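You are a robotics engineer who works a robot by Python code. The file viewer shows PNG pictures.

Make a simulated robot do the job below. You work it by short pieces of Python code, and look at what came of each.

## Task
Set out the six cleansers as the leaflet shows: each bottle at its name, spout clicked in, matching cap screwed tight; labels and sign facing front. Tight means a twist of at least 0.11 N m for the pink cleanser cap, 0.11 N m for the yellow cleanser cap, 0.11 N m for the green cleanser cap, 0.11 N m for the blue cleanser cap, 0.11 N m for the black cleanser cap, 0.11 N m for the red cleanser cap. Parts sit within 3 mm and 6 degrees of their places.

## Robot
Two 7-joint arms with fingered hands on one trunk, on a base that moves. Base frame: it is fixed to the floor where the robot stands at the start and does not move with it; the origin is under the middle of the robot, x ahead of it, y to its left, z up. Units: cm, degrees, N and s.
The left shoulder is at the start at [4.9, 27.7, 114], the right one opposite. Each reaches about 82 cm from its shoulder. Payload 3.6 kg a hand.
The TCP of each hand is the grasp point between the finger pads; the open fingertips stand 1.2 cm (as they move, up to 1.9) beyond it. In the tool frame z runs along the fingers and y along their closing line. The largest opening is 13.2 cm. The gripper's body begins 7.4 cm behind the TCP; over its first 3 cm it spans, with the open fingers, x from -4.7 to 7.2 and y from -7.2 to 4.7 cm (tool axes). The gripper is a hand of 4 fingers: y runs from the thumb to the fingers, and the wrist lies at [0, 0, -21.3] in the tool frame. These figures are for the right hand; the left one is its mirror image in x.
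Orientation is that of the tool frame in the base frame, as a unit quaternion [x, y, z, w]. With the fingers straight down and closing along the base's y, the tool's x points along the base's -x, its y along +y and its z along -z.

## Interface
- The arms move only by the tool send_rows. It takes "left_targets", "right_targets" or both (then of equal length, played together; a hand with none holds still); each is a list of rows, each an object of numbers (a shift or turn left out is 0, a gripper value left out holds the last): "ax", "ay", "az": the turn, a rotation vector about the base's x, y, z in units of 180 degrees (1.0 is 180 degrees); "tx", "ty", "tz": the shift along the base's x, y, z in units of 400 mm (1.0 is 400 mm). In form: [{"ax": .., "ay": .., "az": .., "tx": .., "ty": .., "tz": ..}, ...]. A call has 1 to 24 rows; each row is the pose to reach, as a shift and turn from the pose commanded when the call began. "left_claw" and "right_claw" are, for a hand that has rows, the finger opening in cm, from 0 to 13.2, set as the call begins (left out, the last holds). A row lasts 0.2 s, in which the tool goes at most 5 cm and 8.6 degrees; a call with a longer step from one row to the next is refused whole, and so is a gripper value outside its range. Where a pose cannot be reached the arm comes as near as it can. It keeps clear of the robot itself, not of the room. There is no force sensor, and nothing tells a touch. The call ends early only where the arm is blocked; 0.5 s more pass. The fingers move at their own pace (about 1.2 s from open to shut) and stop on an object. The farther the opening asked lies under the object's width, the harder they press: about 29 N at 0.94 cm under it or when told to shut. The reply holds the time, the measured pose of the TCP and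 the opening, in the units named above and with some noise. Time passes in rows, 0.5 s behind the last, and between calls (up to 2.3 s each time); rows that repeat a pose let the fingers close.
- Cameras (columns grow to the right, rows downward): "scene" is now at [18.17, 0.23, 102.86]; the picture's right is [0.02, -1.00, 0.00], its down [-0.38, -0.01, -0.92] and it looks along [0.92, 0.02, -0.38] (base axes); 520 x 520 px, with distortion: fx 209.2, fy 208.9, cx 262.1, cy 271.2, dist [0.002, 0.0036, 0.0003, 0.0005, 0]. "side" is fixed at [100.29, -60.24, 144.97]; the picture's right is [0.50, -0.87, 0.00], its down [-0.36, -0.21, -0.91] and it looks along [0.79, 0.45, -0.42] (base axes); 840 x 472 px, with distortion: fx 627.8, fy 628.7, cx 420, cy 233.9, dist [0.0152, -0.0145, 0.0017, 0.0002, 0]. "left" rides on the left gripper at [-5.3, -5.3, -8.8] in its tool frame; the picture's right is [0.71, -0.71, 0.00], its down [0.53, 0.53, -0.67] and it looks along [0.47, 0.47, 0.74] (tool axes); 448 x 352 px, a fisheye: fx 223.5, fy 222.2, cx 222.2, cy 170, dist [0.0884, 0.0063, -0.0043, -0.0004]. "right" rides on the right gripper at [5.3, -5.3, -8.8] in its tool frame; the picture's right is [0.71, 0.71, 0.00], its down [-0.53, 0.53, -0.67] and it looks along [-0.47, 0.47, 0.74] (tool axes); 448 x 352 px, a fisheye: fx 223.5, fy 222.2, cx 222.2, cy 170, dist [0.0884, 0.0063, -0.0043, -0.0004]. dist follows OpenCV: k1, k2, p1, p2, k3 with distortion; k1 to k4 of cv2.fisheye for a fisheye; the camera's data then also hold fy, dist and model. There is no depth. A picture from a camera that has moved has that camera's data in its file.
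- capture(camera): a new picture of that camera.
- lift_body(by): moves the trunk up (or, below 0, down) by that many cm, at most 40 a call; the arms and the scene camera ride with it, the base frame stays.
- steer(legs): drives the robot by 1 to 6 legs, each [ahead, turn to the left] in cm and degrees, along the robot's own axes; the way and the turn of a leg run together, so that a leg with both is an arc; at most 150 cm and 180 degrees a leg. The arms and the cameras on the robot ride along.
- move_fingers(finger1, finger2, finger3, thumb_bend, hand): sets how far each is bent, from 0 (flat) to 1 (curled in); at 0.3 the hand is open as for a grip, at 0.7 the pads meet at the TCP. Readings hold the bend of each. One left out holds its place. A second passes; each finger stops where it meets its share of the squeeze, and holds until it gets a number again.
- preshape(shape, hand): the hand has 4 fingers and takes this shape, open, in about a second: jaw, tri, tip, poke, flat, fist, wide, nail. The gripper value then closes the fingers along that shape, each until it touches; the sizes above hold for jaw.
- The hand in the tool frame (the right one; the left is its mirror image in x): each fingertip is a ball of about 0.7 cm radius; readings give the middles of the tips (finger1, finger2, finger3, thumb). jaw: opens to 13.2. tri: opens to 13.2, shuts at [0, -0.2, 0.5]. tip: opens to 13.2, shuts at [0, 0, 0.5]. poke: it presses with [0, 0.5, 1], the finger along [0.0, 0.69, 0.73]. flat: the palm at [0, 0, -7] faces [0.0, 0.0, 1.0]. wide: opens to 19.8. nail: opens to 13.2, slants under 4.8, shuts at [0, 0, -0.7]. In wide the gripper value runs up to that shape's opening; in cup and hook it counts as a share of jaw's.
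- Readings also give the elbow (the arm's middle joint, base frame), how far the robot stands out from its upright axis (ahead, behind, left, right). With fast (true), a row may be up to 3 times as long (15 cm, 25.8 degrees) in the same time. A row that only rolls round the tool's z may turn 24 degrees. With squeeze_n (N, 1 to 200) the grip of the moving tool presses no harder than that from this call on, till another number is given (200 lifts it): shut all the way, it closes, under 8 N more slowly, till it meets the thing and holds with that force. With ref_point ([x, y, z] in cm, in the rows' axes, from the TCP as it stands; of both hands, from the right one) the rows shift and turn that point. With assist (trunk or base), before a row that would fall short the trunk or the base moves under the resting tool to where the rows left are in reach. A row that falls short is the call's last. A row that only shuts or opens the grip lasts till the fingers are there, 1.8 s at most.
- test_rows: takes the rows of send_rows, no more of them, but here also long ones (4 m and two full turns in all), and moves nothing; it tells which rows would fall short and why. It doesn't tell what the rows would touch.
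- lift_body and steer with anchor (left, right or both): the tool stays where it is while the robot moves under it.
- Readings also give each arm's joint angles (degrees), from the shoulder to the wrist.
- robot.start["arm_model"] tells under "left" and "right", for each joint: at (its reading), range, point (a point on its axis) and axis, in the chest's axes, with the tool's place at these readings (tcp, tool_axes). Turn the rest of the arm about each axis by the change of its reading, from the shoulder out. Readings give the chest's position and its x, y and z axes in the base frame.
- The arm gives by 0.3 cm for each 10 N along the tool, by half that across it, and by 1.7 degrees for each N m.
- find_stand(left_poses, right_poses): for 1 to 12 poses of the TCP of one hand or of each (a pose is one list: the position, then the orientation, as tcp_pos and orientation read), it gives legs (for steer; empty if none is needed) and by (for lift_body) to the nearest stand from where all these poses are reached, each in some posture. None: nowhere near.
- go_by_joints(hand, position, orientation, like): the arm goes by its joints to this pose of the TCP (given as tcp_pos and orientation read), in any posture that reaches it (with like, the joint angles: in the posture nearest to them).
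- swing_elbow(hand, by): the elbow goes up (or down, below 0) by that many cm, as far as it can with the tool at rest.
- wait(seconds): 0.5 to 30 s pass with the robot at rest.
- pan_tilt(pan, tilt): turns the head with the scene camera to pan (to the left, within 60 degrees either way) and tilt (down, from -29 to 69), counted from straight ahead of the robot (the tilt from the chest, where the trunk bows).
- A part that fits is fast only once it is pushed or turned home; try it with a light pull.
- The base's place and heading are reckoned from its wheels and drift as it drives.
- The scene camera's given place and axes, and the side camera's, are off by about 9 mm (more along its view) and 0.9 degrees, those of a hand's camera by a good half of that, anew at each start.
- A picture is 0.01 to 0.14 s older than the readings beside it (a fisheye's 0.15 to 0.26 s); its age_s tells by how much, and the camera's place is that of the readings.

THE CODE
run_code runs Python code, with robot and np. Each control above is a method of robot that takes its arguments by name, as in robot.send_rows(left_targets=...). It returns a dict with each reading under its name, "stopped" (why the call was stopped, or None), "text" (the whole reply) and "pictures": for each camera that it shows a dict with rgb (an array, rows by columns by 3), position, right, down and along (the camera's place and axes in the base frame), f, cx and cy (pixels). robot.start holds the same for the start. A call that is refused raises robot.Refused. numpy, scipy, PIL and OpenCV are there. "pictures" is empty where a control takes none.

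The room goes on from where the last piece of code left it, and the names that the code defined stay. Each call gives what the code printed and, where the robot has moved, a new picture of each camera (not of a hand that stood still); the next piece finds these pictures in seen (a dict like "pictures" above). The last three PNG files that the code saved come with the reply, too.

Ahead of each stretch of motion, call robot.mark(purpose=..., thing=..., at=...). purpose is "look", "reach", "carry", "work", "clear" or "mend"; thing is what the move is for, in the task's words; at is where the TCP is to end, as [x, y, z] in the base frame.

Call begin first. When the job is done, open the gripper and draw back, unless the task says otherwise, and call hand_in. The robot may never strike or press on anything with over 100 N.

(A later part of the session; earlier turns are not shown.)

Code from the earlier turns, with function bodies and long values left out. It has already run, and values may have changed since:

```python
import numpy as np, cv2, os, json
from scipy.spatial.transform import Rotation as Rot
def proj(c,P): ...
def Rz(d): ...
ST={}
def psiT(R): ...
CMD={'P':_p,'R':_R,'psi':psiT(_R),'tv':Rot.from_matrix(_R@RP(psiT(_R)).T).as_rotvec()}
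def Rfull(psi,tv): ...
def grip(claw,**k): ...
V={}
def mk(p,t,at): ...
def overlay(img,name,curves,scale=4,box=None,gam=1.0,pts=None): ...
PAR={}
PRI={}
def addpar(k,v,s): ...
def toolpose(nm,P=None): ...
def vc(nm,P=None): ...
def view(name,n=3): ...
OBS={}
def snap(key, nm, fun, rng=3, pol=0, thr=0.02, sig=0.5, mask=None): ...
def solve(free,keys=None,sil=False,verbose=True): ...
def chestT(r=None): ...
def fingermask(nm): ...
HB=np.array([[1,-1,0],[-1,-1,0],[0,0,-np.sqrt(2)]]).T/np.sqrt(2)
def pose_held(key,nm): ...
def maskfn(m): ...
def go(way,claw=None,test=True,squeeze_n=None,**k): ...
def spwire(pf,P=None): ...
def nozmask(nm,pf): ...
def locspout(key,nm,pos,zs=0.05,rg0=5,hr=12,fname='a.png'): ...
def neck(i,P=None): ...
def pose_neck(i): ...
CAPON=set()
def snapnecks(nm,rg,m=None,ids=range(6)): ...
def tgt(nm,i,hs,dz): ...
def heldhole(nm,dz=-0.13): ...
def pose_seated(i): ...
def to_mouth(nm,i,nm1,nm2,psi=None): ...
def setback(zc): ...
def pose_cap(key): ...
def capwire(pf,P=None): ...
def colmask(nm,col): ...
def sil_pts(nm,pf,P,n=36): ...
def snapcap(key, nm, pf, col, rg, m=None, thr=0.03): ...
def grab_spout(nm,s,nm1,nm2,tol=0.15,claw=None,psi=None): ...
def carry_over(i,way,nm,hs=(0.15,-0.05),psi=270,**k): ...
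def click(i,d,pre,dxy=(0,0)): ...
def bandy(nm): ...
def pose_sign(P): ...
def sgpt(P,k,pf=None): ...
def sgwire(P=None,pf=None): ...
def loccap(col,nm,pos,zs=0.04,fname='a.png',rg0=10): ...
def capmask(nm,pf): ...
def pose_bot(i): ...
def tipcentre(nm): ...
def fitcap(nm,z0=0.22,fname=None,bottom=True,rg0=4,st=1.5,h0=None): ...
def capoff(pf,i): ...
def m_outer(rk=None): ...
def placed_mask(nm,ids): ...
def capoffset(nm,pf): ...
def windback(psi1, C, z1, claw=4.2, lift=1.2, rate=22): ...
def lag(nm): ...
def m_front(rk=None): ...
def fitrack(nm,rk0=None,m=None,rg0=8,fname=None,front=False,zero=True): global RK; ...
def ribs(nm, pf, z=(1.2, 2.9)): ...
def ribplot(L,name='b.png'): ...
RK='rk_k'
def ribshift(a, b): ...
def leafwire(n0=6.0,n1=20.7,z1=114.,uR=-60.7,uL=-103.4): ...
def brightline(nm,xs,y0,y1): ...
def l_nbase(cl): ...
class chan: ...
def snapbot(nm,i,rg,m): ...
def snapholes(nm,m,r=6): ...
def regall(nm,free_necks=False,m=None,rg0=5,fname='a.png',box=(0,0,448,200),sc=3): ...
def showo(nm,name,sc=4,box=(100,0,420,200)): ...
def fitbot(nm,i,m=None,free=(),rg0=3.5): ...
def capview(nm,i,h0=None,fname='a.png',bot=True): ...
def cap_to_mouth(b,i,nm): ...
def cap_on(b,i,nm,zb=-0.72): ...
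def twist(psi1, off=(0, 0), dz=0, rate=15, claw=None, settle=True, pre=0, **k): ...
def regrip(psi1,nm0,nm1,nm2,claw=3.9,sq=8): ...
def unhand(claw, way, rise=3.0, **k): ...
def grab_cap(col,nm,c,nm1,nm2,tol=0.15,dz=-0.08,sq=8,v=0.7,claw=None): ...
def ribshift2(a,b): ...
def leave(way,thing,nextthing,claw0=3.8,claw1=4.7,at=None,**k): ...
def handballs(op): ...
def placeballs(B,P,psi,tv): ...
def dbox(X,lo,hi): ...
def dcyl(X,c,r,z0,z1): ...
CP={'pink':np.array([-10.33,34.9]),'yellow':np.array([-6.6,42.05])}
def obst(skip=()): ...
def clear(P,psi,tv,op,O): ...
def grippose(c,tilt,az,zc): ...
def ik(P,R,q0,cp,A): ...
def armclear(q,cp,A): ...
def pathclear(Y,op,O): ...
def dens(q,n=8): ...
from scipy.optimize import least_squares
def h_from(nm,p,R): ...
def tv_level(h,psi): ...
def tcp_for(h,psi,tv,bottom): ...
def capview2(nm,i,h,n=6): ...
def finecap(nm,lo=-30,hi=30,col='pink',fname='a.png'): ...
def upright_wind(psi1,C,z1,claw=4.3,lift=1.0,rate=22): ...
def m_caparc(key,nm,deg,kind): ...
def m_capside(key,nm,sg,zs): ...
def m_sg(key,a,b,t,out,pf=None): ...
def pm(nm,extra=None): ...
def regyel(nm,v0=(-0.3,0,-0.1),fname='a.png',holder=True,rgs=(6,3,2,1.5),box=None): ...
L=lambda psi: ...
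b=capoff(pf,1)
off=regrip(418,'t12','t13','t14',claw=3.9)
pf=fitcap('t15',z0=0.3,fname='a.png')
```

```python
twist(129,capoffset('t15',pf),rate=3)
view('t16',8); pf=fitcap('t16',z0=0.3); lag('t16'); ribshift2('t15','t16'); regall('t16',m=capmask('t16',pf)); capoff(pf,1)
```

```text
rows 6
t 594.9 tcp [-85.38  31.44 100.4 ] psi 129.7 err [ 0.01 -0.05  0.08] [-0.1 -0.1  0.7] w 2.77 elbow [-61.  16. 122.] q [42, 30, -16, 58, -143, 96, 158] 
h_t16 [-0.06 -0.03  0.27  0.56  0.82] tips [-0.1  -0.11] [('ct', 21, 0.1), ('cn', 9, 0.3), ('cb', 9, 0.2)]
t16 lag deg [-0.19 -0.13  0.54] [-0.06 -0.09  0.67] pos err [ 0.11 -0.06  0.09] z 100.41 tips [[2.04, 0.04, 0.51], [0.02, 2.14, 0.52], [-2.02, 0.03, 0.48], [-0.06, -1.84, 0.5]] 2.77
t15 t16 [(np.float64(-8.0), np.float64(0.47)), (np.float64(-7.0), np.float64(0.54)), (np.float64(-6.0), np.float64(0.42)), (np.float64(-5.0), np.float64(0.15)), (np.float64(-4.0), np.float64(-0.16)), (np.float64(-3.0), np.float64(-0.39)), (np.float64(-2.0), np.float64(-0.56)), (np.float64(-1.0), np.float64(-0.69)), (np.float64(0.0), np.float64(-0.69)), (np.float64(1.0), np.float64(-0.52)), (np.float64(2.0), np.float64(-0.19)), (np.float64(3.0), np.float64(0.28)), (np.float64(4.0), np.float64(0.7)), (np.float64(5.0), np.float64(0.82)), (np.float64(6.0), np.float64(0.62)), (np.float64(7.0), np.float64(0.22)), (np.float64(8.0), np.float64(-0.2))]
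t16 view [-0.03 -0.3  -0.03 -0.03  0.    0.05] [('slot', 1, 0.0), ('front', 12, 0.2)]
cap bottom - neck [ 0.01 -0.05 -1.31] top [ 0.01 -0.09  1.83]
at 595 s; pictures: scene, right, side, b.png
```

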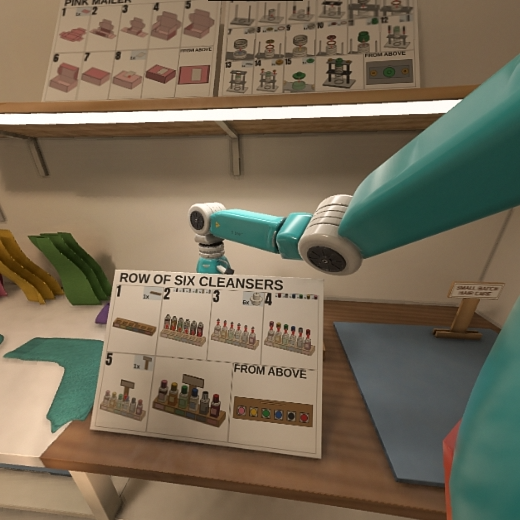

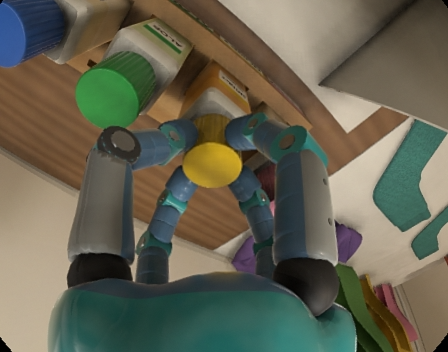

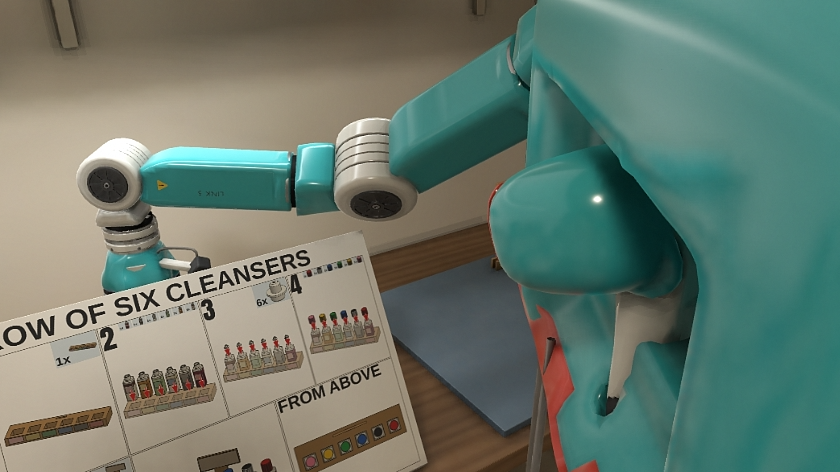

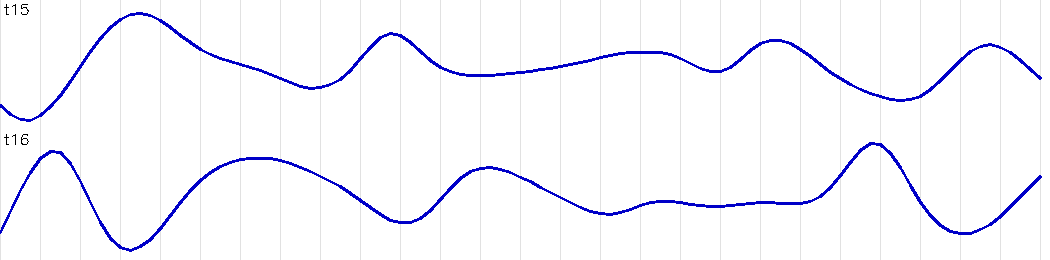

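```python
CAPON.add(1); CP.clear(); SG=np.array([-16.69,39.9])
Hs=np.array([-16.69,39.9,107.3])
way=[(-81,31.4,106.8,152),(-70,31.8,108.5,180),(-50,34,108.8,222),(-30,38,108.6,258),(Hs[0]-1.8,Hs[1]-0.1,Hs[2]+0.6,271),(Hs[0],Hs[1],Hs[2],272)]
Y,k0=unhand(3.8,way,v=4.0,ve=1.0); print(pathclear(Y,5.0,obst()))
leave(way,'yellow cleanser cap','sign',claw0=3.8,claw1=5.0,at=(Hs[0],Hs[1],103.0),v=4.0,ve=1.0)
view('u0',6); P2=dict(PAR); P2['sg']=PAR['sgL']; cv=vc('u0')
overlay(V['u0'],'a.png',[(proj(cv,dens(q)),1) for q in sgwire(P2)],scale=4,box=(70,10,370,260),gam=0.6)
```

```text
rows 28
{'board': 1.81, 'post': 5.29, 'holder': 17.23, 'mat': 12.03, 'wall': 12.79}
rows 28
t 601.2 tcp [-16.7   39.78 107.49] psi 271.9 err [-0.01 -0.12  0.19] [-0.1  0.2 -0.1] w 4.85 elbow [-23.  12. 134.] q [-38, 74, 32, 47, -94, 80, -55]
at 601 s; pictures: scene, right, side, a.png
```

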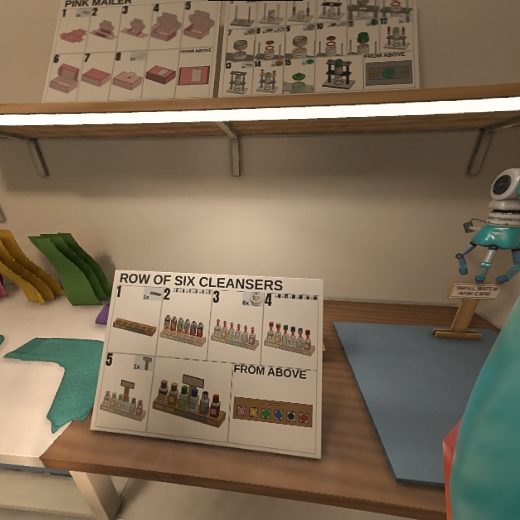

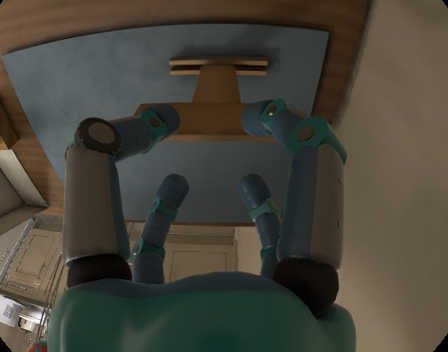

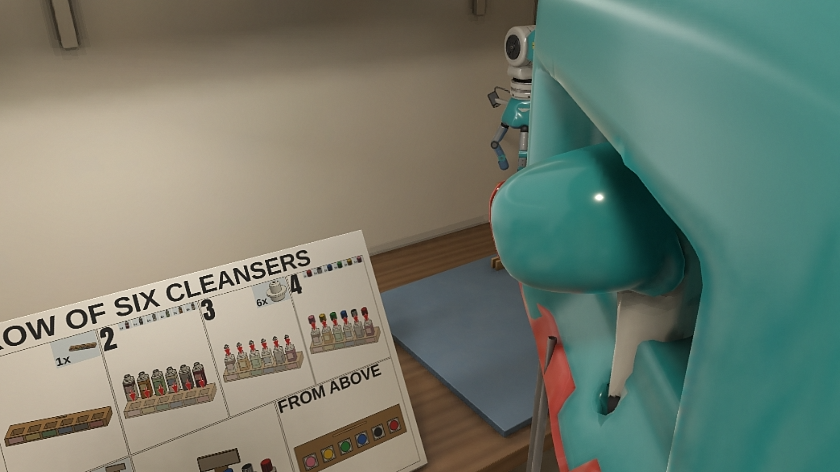

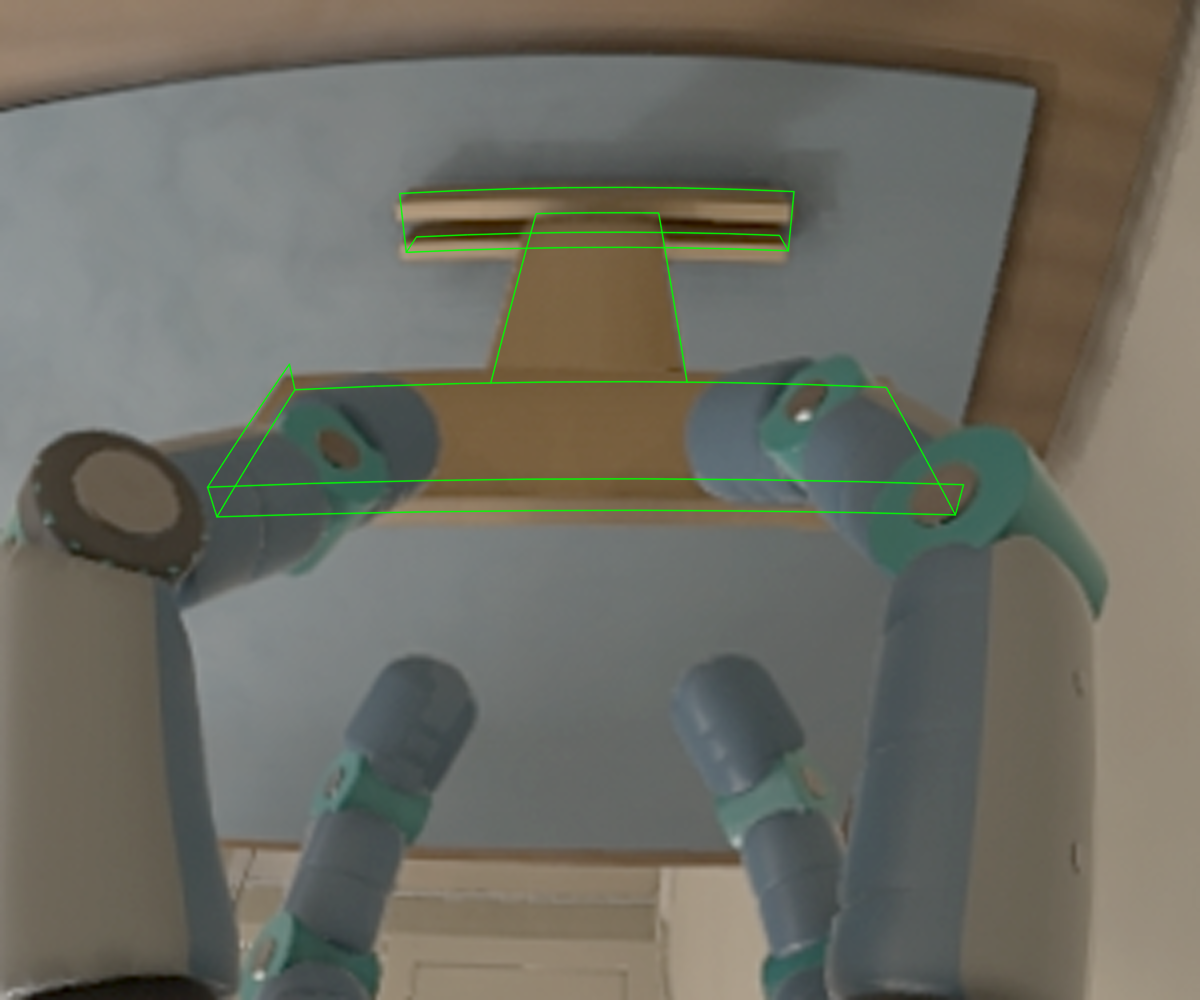

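```python
def snapsign(nm,rg,key,pf=None,holder=False,foot=False,mm=None):
    mm=mm or maskfn(fingermask(nm)); ks=[]
    def S_(k,a,b,t,out,pol,r=rg,thr=0.006,sig=0.5,m=mm): snap(k,nm,m_sg(key,a,b,np.array(t),out,pf),r,pol,thr=thr,sig=sig,mask=m); ks.append((nm,k))
    S_('tf','BfLu','BfRu',np.linspace(0.02,0.98,30),[0,-1,1],0)
    S_('tb','BbLu','BbRu',np.linspace(0.02,0.98,30),[0,1,0],-1,r=min(rg,3))
    S_('db','BbLd','BbRd',np.r_[np.linspace(0.02,0.3,8),np.linspace(0.7,0.98,8)],[0,1,-1],0)
    S_('pl','PbLd','PbLu',np.linspace(0.2,0.9,10),[-1,0,0],0); S_('pr','PbRd','PbRu',np.linspace(0.2,0.9,10),[1,0,0],0)
    S_('bl','BbLd','BbLu',np.linspace(0.05,0.95,8),[-1,0,0],0); S_('br','BbRd','BbRu',np.linspace(0.05,0.95,8),[1,0,0],0)
    if holder: S_('hfu','HfLu','HfRu',np.r_[np.linspace(0.03,0.27,6),np.linspace(0.73,0.97,6)],[0,-1,1],-1); S_('hbu','HbLu','HbRu',np.linspace(0.03,0.97,12),[0,1,0],-1,r=min(rg,2.5))
    if foot: S_('ft','PbLd','PbRd',np.linspace(0.1,0.9,10),[0,1,-1],0,sig=0.3)
    return ks
nm='u0'; PRI['v_u0'][1][:]=[.3,.3,.15,.1,.1,.2]; PAR['v_u0'][:3]=[0.05,0.3,0]
addpar('sgM',PAR['sgL'],[.05,.05,0.7,0.4])
for rg in (3,2,1.5):
    ks=snapsign(nm,rg,'sgM',holder=True); solve(['v_u0','sgM'],ks,verbose=2 if rg==1.5 else False)
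P2=dict(PAR); P2['sg']=PAR['sgM']; cv=vc('u0')
overlay(V['u0'],'a.png',[],scale=7,box=(125,45,305,165),gam=0.6,pts=np.vstack([OBS[k][2] for k in ks]))
top=(sgpt(P2,'BfLu')+sgpt(P2,'BbRu'))/2; print('top',top,'tool',toolpose('u0')[0],'psi',psiT(toolpose('u0')[1]))
```

```text
v_u0 [0.059, 0.347, 0.052, 0.005, -0.018, 0.05] +- [0.05, 0.06, 0.08, 0.1, 0.09, 0.19]
  sgM [-16.688, 39.894, 1.409, 0.167] +- [0.05, 0.05, 0.25, 0.14]
  rms {'u0/tf': (11, 0.27), 'u0/tb': (9, 1.03), 'u0/db': (6, 0.21), 'u0/pl': (10, 0.39), 'u0/pr': (10, 0.34), 'u0/hfu': (12, 0.28), 'u0/hbu': (11, 0.35)}
top [-16.69  39.84 104.77] tool [-16.76  39.99 107.51] psi 271.9678435848619
at 601 s; pictures: a.png
```

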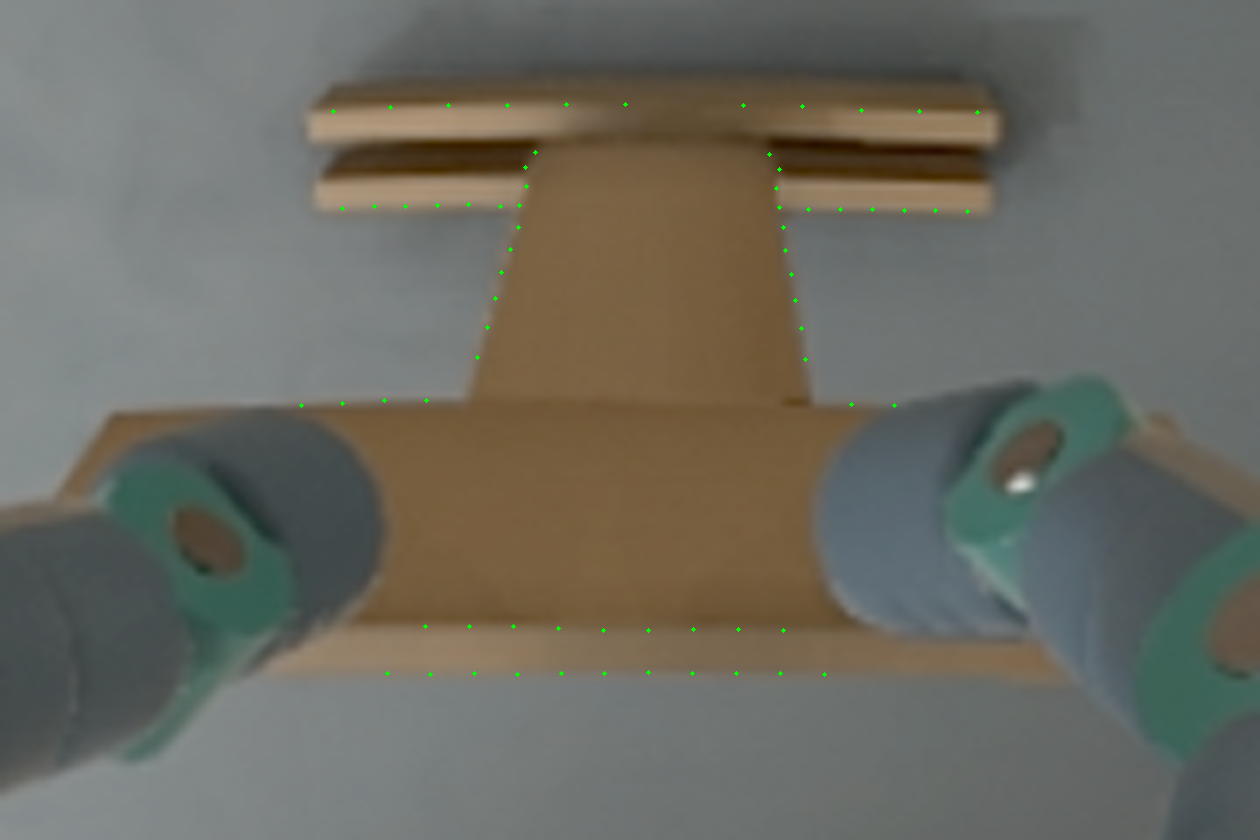

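```python
print(PRI['sgd'])
addpar('sgd',PAR['sgd'],[.03,.05,.05,.15,.08,.02,.02,.02])
ks=snapsign('u0',1.5,'sgM',holder=True); solve(['v_u0','sgM','sgd'],ks,verbose=2)
P2=dict(PAR); P2['sg']=PAR['sgM']; top=(sgpt(P2,'BfLu')+sgpt(P2,'BbRu'))/2
t=V['u0']['cmd']['P']+(top+[0,0,-1.8]-toolpose('u0')[0]); psi=272+(270+PAR['sgM'][2]-psiT(toolpose('u0')[1])%360); print(t,psi)
go([(t[0],t[1],t[2]+2.6,psi),(t[0],t[1],t[2],psi)],claw=3.6,v=1.0,w=3,ve=0.5)
nm='u1'; view(nm,6); PRI['v_u1'][1][:]=[.3,.3,.15,.1,.1,.2]; PAR['v_u1'][:]=PAR['v_u0']
for rg in (3,2,1.5):
    ks=snapsign(nm,rg,'sgM',holder=True); solve(['v_u1'],ks,verbose=2 if rg==1.5 else False)
print('top - tool',top-toolpose('u1')[0],psiT(toolpose('u1')[1])); cv=vc(nm)
overlay(V[nm],'a.png',[(proj(cv,dens(q)),1) for q in sgwire(P2)],scale=4,box=(70,10,370,260),gam=0.6,pts=np.vstack([OBS[k][2] for k in ks]))
```

```text
(array([10. , 17.5,  4.5,  0.6,  4. , 12. ,  1.6,  1. ]), array([2.  , 2.  , 1.  , 0.1 , 0.15, 2.  , 0.5 , 0.3 ]))
  v_u0 [0.06, 0.315, -0.06, 0.01, -0.019, 0.053] +- [0.05, 0.07, 0.12, 0.1, 0.09, 0.19]
  sgM [-16.688, 39.895, 1.379, 0.124] +- [0.05, 0.05, 0.25, 0.19]
  sgd [12.202, 17.646, 4.791, 0.502, 3.975, 11.954, 1.72, 0.924] +- [0.03, 0.05, 0.04, 0.02, 0.03, 0.02, 0.02, 0.01]
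  rms {'u0/tf': (11, 0.13), 'u0/tb': (9, 0.24), 'u0/db': (6, 0.35), 'u0/pl': (10, 0.37), 'u0/pr': (10, 0.32), 'u0/hfu': (12, 0.18), 'u0/hbu': (11, 0.19)}
[-16.62  39.8  102.86] 271.40910975798886
rows 8
t 602.8 tcp [-16.57  39.76 102.99] psi 271.4 err [ 0.05 -0.04  0.13] [-0.2  0.  -0.1] w 3.54 elbow [-25.  13. 131.] q [-30, 71, 26, 41, -96, 77, -57] 
  v_u1 [0.216, 0.188, 0.064, 0.024, -0.035, -0.04] +- [0.02, 0.03, 0.04, 0.09, 0.09, 0.11]
  rms {'u1/tf': (10, 0.09), 'u1/tb': (9, 0.36), 'u1/pl': (8, 0.58), 'u1/pr': (8, 0.53), 'u1/hfu': (12, 0.11), 'u1/hbu': (12, 0.11)}
top - tool [-0.25  0.02  1.69] 271.3368604136074
at 603 s; pictures: scene, right, side, a.png
```

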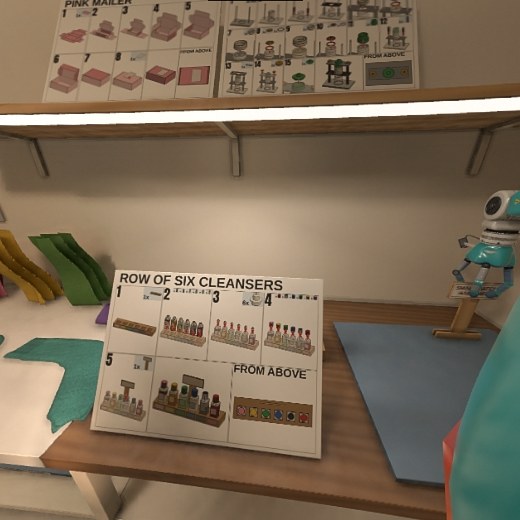

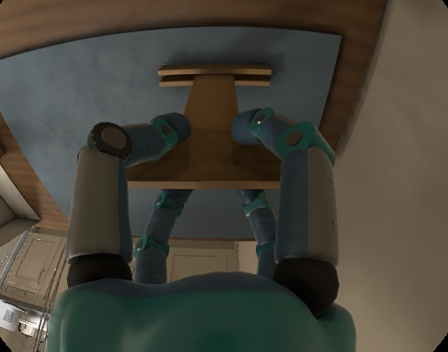

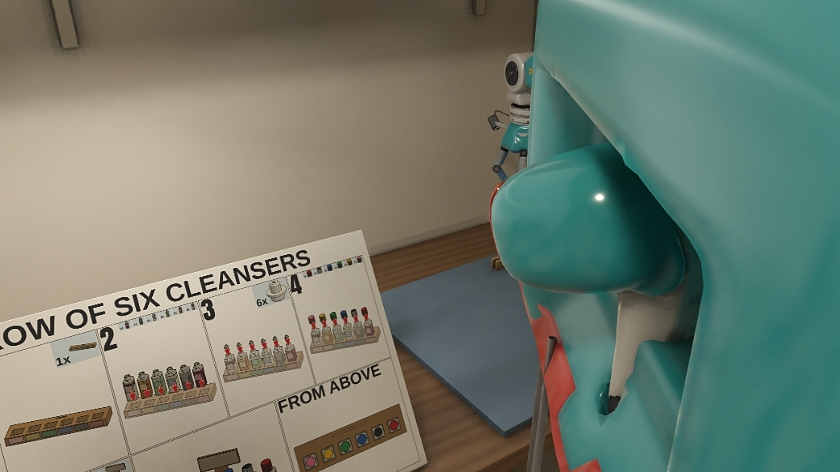

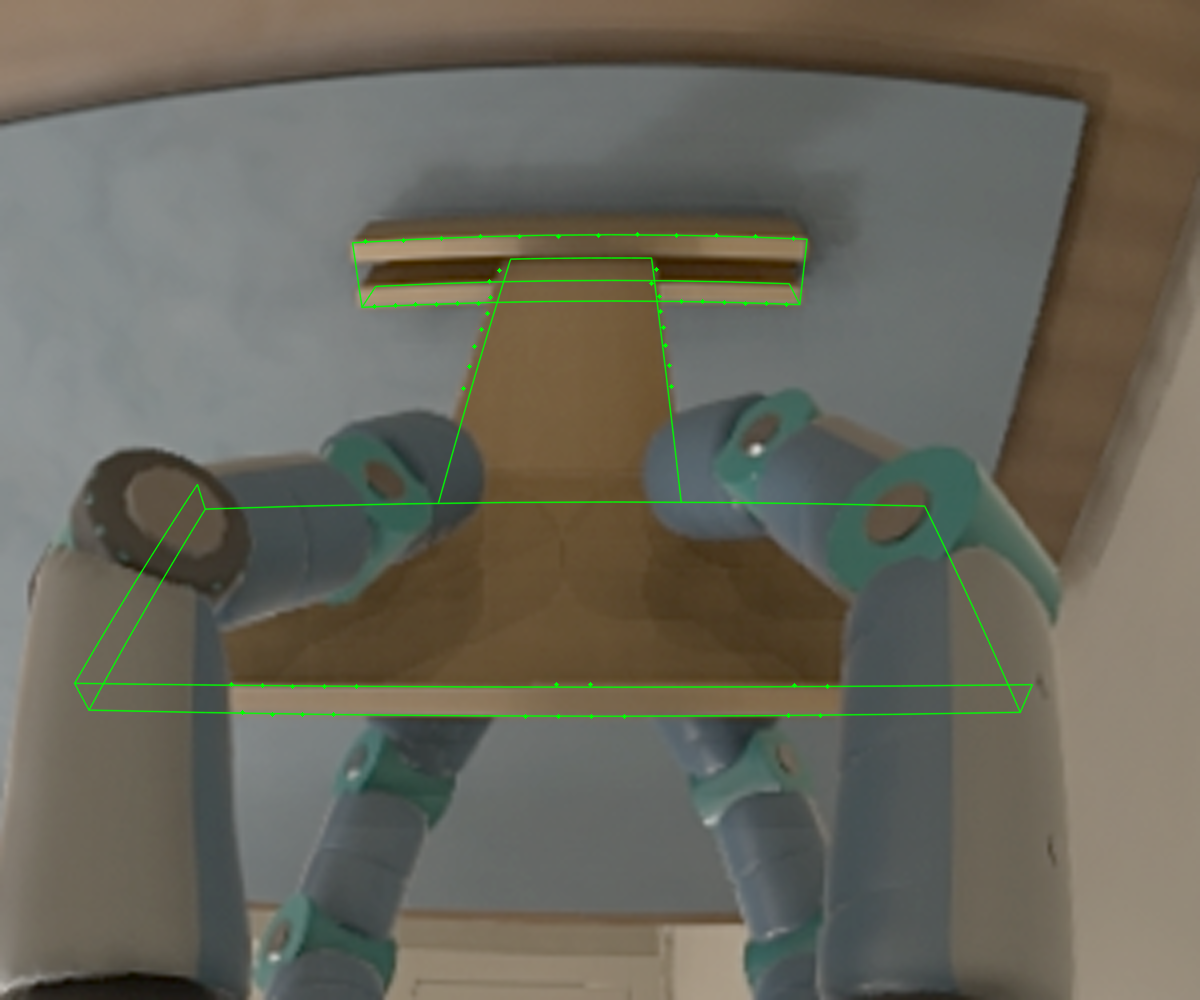

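```python
grip(0,squeeze_n=10); print(ST['right_fingertips'])
view('u2',6); PAR['v_u2'][:]=PAR['v_u1']; PRI['v_u2'][0][:]=PAR['v_u1']; cv=vc('u2')
overlay(V['u2'],'a.png',[(proj(cv,dens(q)),1) for q in sgwire(P2)],scale=4,box=(70,10,370,260),gam=0.6)
```

```text
t 604.5 tcp [-16.55  39.71 102.94] psi 271.4 err [ 0.06 -0.09  0.08] [-0.2  0.  -0.1] w 0.81 elbow [-25.  13. 131.] q [-30, 71, 26, 41, -96, 77, -57] 
[[0.95, -0.04, 0.51], [0.02, 1.06, 0.48], [-1.12, 0.0, 0.48], [-0.04, -0.88, 0.49]]
at 605 s; pictures: scene, right, side, a.png
```

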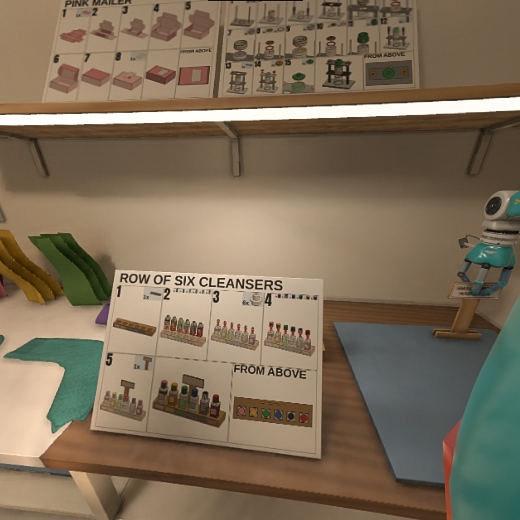

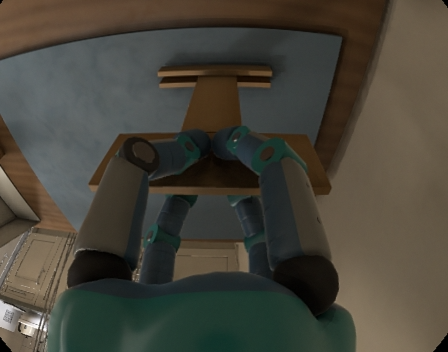

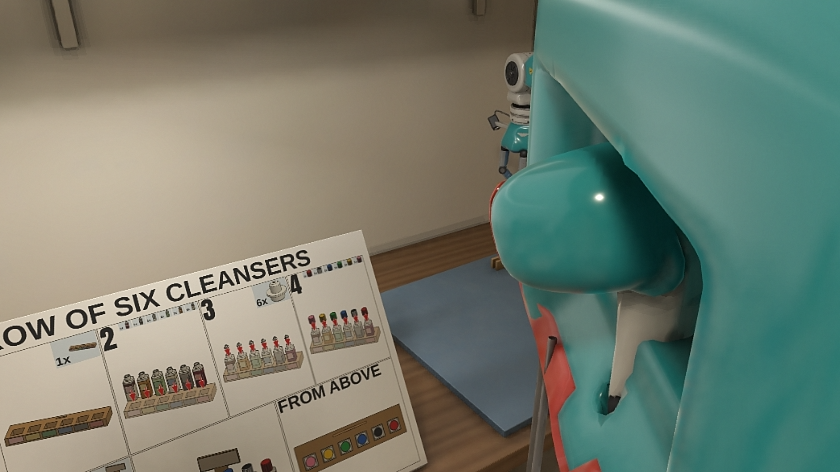

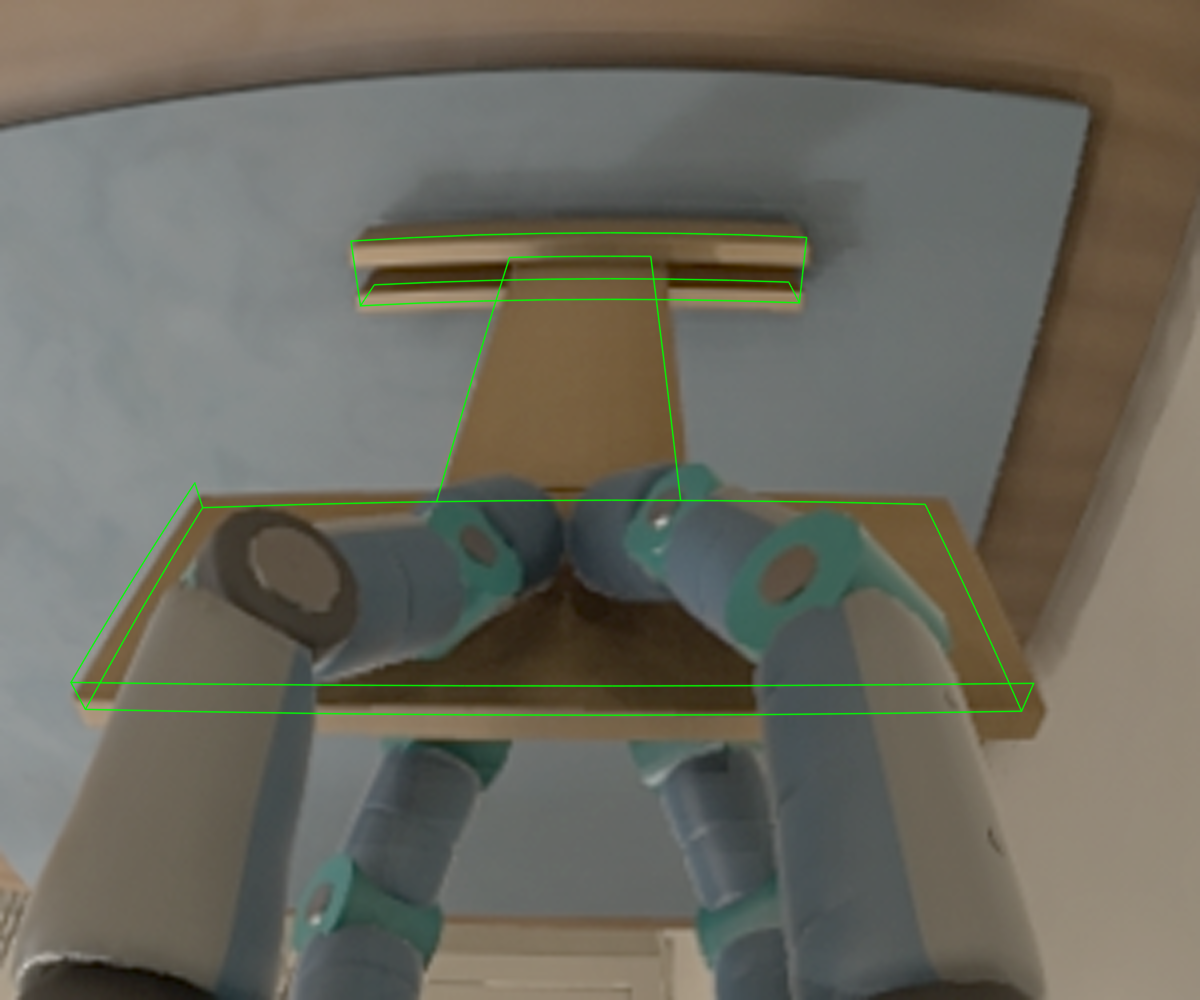

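```python
slotc=np.r_[PAR[RK][:2]+Rz(PAR[RK][2])[:2,:2]@[0,4.80],89.74]; print(slotc,PAR[RK])
mk('carry','sign',(slotc[0],slotc[1],103.6))
P=CMD['P'].copy(); go([(P[0],P[1],P[2]+2.2,CMD['psi']),(P[0]-0.3,P[1],P[2]+4.2,CMD['psi'])],v=0.8,vs=0.4,w=3)
def pose_sg(key,nm):
    # h: middle of the board's top edge in the hand, and turn; the frame returned has its origin at the foot
    def f(P):
        p,R=toolpose(nm,P); h=P[key]; Q=R@HB@Rz(90)@Rot.from_rotvec(np.radians(h[3:])).as_matrix(); return p+R@HB@Rz(90)@h[:3]-Q[:,2]*P['sgd'][1],Q
    return f
def fitsign(nm,h0,rgs=(5,3,2,1.5),fname='a.png',free=(),sd=[.3,.2,.3,2,2,2],mm=None,box=(70,10,370,260),sc=4):
    key='g_'+nm; addpar(key,h0,sd); pf=pose_sg(key,nm)
    for it,rg in enumerate(rgs):
        ks=snapsign(nm,rg,None,pf=pf,foot=it>0,mm=mm); solve([key]+list(free),ks,verbose=it==len(rgs)-1)
    cv=vc(nm); f=lambda *k:np.array([sgpt(PAR,a,pf) for a in k])
    if fname: overlay(V[nm],fname,[(proj(cv,dens(q)),0) for q in (f('BbLd','BbLu','BbRu','BbRd','BbLd'),f('PbLu','PbLd','PbRd','PbRu'),f('BfLu','BfRu'))],scale=sc,box=box,gam=0.7,pts=np.vstack([OBS[k][2] for k in ks]))
    p,R=pf(PAR); print('foot',p,'lean u,n',np.degrees(R[:2,2]),'yaw',round(np.degrees(np.arctan2(R[1,0],R[0,0])),2)); return pf
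view('u3',6); print(ST['right_fingertips']); PAR['g_x']=np.array([0,0,1.8,0,0,0.]); print(pose_sg('g_x','u3')(PAR))
pf=fitsign('u3',[-0.05,-0.1,1.85,0,0,0])
```

```text
[-76.05  35.86  89.74] [-76.1   31.06  -0.54]
rows 8
t 607.0 tcp [-16.89  39.89 107.14] psi 271.4 err [0.02 0.09 0.08] [-0.2  0.  -0.1] w 0.84 elbow [-23.  12. 134.] q [-38, 74, 31, 47, -92, 80, -54] 
[[0.95, -0.04, 0.51], [0.02, 1.06, 0.48], [-1.12, 0.0, 0.48], [-0.04, -0.88, 0.49]]
(array([-16.95,  39.69,  91.38]), array([[-1.  ,  0.02,  0.  ],
       [-0.02, -1.  ,  0.  ],
       [ 0.  ,  0.  ,  1.  ]]))
  g_u3 [0.216, -0.299, 1.849, -0.97, 1.196, 0.423] +- [0.04, 0.06, 0.06, 0.16, 0.2, 0.51]
  rms {'u3/tf': (2, 0.31), 'u3/tb': (4, 1.19), 'u3/pl': (10, 0.15), 'u3/pr': (10, 0.12), 'u3/ft': (10, 0.06)}
foot [-16.82  40.3   91.43] lean u,n [-0.98 -0.88] yaw -178.24
at 607 s; pictures: scene, right, side, a.png
```

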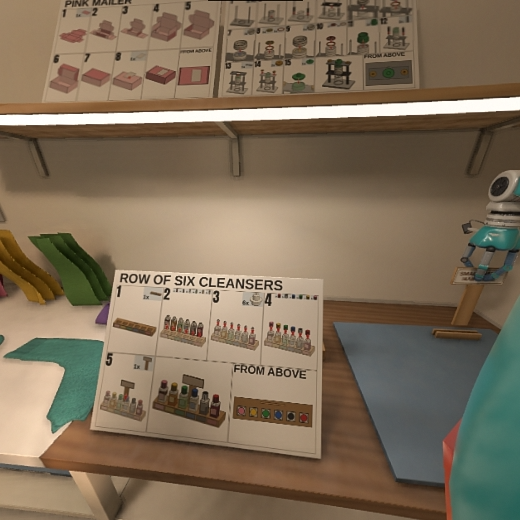

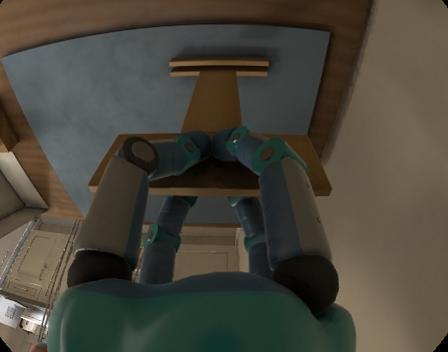

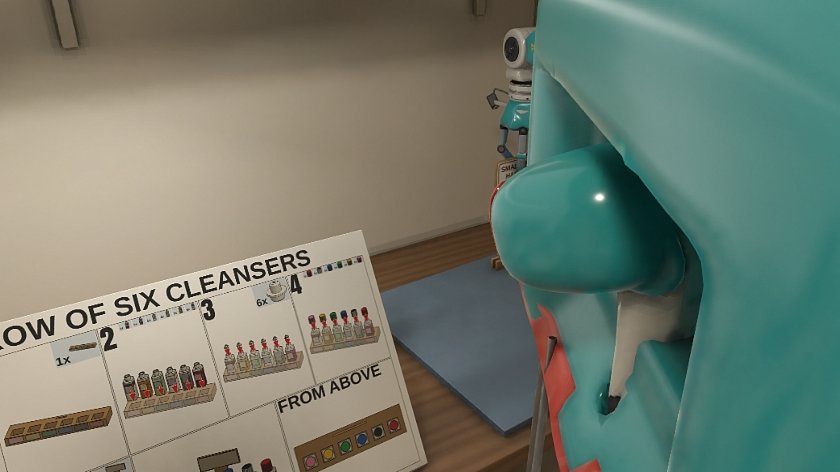

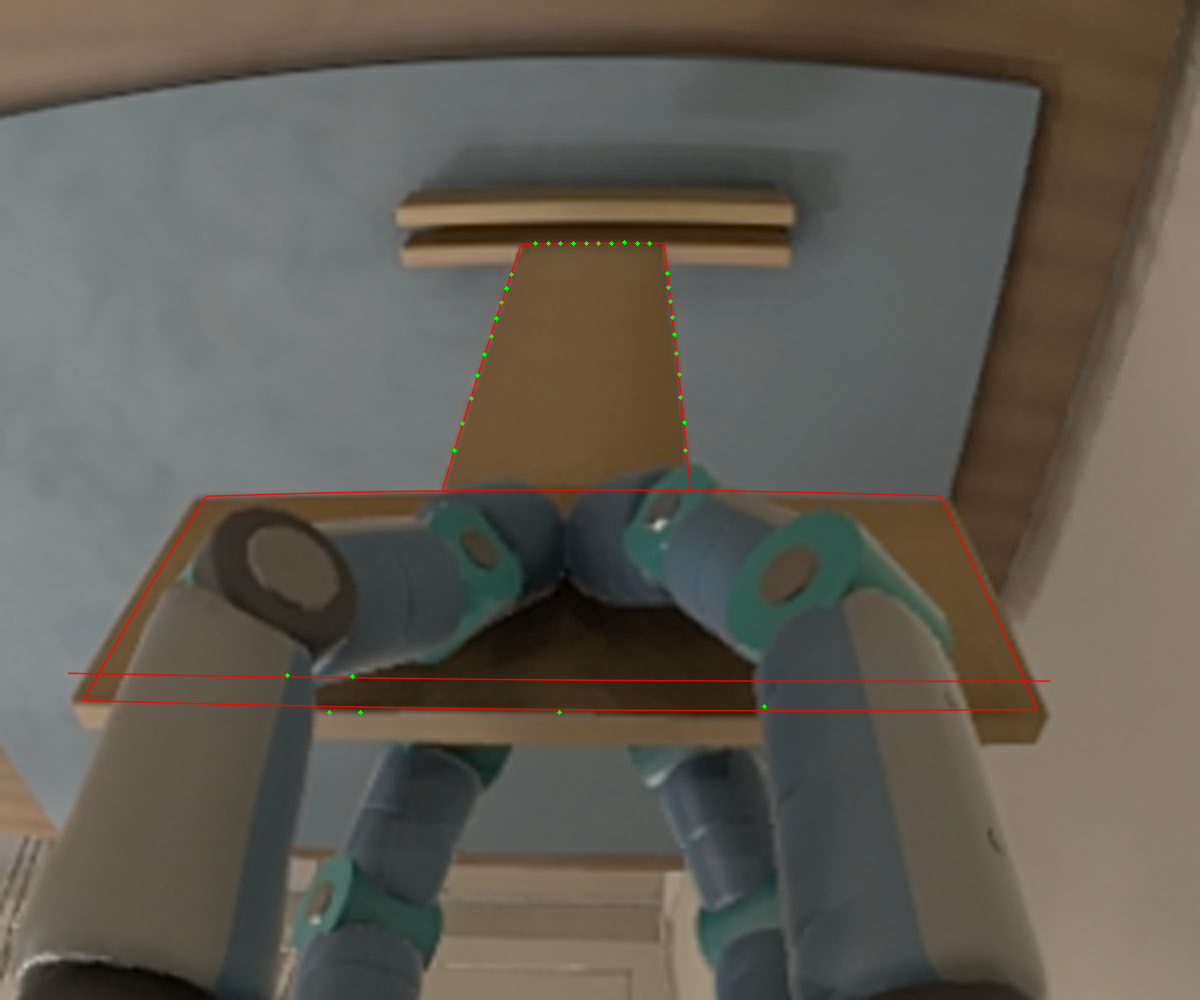

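```python
def pose_sg(key,nm):
    def f(P):
        p,R=toolpose(nm,P); h=P[key]; B_=R@HB@Rz(-90); Q=B_@Rot.from_rotvec(np.radians(h[3:])).as_matrix(); return p+B_@h[:3]-Q[:,2]*P['sgd'][1],Q
    return f
MS=np.zeros((352,448),np.uint8)
cv2.fillPoly(MS,[np.array([(114,141),(122,135),(150,137),(178,132),(195,128),(212,136),(212,158),(182,177),(151,183),(149,200),(140,265),(70,265),(94,185),(113,153)]),np.array([(212,136),(225,127),(243,123),(262,132),(288,136),(310,168),(333,250),(333,265),(260,265),(257,178),(238,163),(212,160)])],1); MS[265:]=1
mS=lambda uv,X,O,c: cv2.dilate(MS,np.ones((3,3)))[np.clip(uv[:,1].round().astype(int),0,351),np.clip(uv[:,0].round().astype(int),0,447)]==0
addpar('sgd',PAR['sgd'],[.1,.03,.08,.05,.05,.02,.02,.02])
pf=fitsign('u3',[-0.2,-0.05,1.9,0.9,-1.2,0.4],mm=mS,free=['sgd'])
```

```text
  g_u3 [-0.204, -0.058, 2.075, 0.7, -1.215, 0.103] +- [0.02, 0.06, 0.05, 0.14, 0.14, 0.19]
  sgd [12.297, 17.647, 4.725, 0.515, 3.93, 11.954, 1.72, 0.924] +- [0.08, 0.03, 0.03, 0.02, 0.02, 0.02, 0.02, 0.02]
  rms {'u3/tf': (14, 0.19), 'u3/tb': (15, 0.35), 'u3/db': (7, 0.09), 'u3/pl': (10, 0.11), 'u3/pr': (9, 0.15), 'u3/bl': (7, 0.05), 'u3/br': (8, 0.27), 'u3/ft': (10, 0.07)}
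foot [-16.79  39.86  91.66] lean u,n [-1.01 -0.6 ] yaw 1.44
at 607 s; pictures: a.png
```

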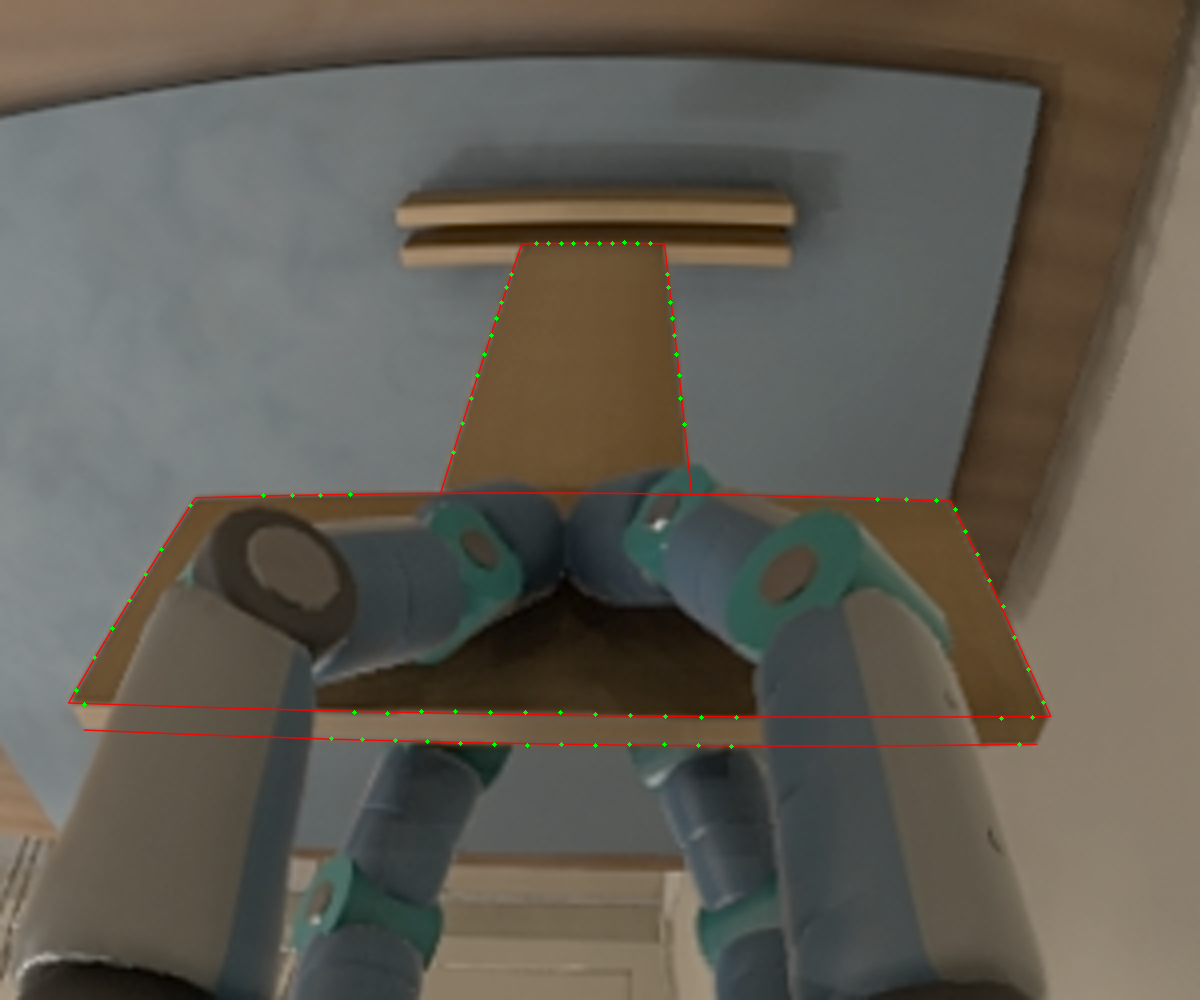

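```python
def sign_pose(h,foot,yaw=-0.54):
    # hand pose that stands the sign upright with its foot at the given place
    Q=Rz(yaw); R=Q@Rot.from_rotvec(np.radians(h[3:])).as_matrix().T@(HB@Rz(-90)).T
    x=least_squares(lambda x:Rot.from_matrix(Rfull(x[0],np.r_[x[1:],0])@R.T).as_rotvec(),[270,0,0]).x
    P=np.array(foot)+[0,0,PAR['sgd'][1]]-R@HB@Rz(-90)@h[:3]; return P,x[0],np.r_[x[1:],0]
hs=PAR['g_u3'].copy(); e,ps,tv=sign_pose(hs,slotc+[0,0.25,1.3]); print(e,ps,np.degrees(tv))
way=[(-22,39.7,107.4,271),(-42,39.2,107.5,270.5,tv*0.4),(-62,37.8,107.4,270,tv*0.8),(e[0]+2.2,e[1]+0.35,e[2]+0.45,ps,tv),(e[0],e[1],e[2],ps,tv)]
go(way,v=3.6,w=4,vs=1.2,ve=0.7)
nm='u4'; view(nm,8)
pf=fitsign(nm,hs,rgs=(3,2,1.5),mm=mS,fname='a.png')
print([ (k,PAR[k]) for k in PAR if k.startswith('rk') or k.startswith('sl')])
```

```text
[-75.89  36.14 106.61] 269.3568000765573 [-0.69  1.22  0.  ]
rows 24
t 613.0 tcp [-76.02  36.19 106.6 ] psi 269.3 err [-0.13  0.05 -0.01] [-0.3  0.2 -0.1] w 0.85 elbow [-50.  23. 127.] q [38, 55, -26, 73, -116, 94, 22] 
  g_u4 [-0.198, -0.043, 2.057, 0.631, -1.045, 0.23] +- [0.02, 0.01, 0.01, 0.05, 0.14, 0.19]
  rms {'u4/tf': (14, 0.28), 'u4/tb': (15, 0.27), 'u4/db': (7, 0.17), 'u4/pl': (10, 0.23), 'u4/pr': (9, 0.2), 'u4/bl': (7, 0.11), 'u4/br': (8, 0.21), 'u4/ft': (10, 0.07)}
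foot [-76.25  35.9   91.24] lean u,n [0.4  0.46] yaw -0.42
[('rk_a', array([-76.39,  31.34,  -0.47])), ('rk_b', array([-76.47,  30.91,   0.29])), ('rk_c', array([-76.32,  31.23,  -0.37])), ('slot', array([0.01, 4.8 , 4.2 , 0.73])), ('rk_g', array([-76.72,  31.32,  -0.08])), ('rk_k', array([-76.1 ,  31.06,  -0.54])), ('rk_o6', array([-76.03,  31.  ,  -0.55])), ('rk_o7', array([-76.05,  31.33,  -0.75])), ('rk_o8', array([-76.09,  31.16,  -0.81])), ('rk_o9', array([-76.09,  31.18,  -0.6 ])), ('rk_o10', array([-76.15,  31.37,  -2.51])), ('rk_o11', array([-76.13,  31.2 ,  -1.08])), ('rk_o12', array([-75.8 ,  31.16,  -0.52])), ('rk_o14', array([-76.11,  31.12,  -0.55])), ('rk_o18', array([-76.13,  31.08,  -0.47])), ('rk_o19', array([-76.14,  31.13,  -0.45])), ('rk_o20', array([-76.09,  31.19,  -0.49])), ('rk_o21', array([-75.93,  31.23,  -0.44])), ('rk_o22', array([-76.03,  31.22,  -0.48]))]
at 613 s; pictures: scene, right, side, a.png
```

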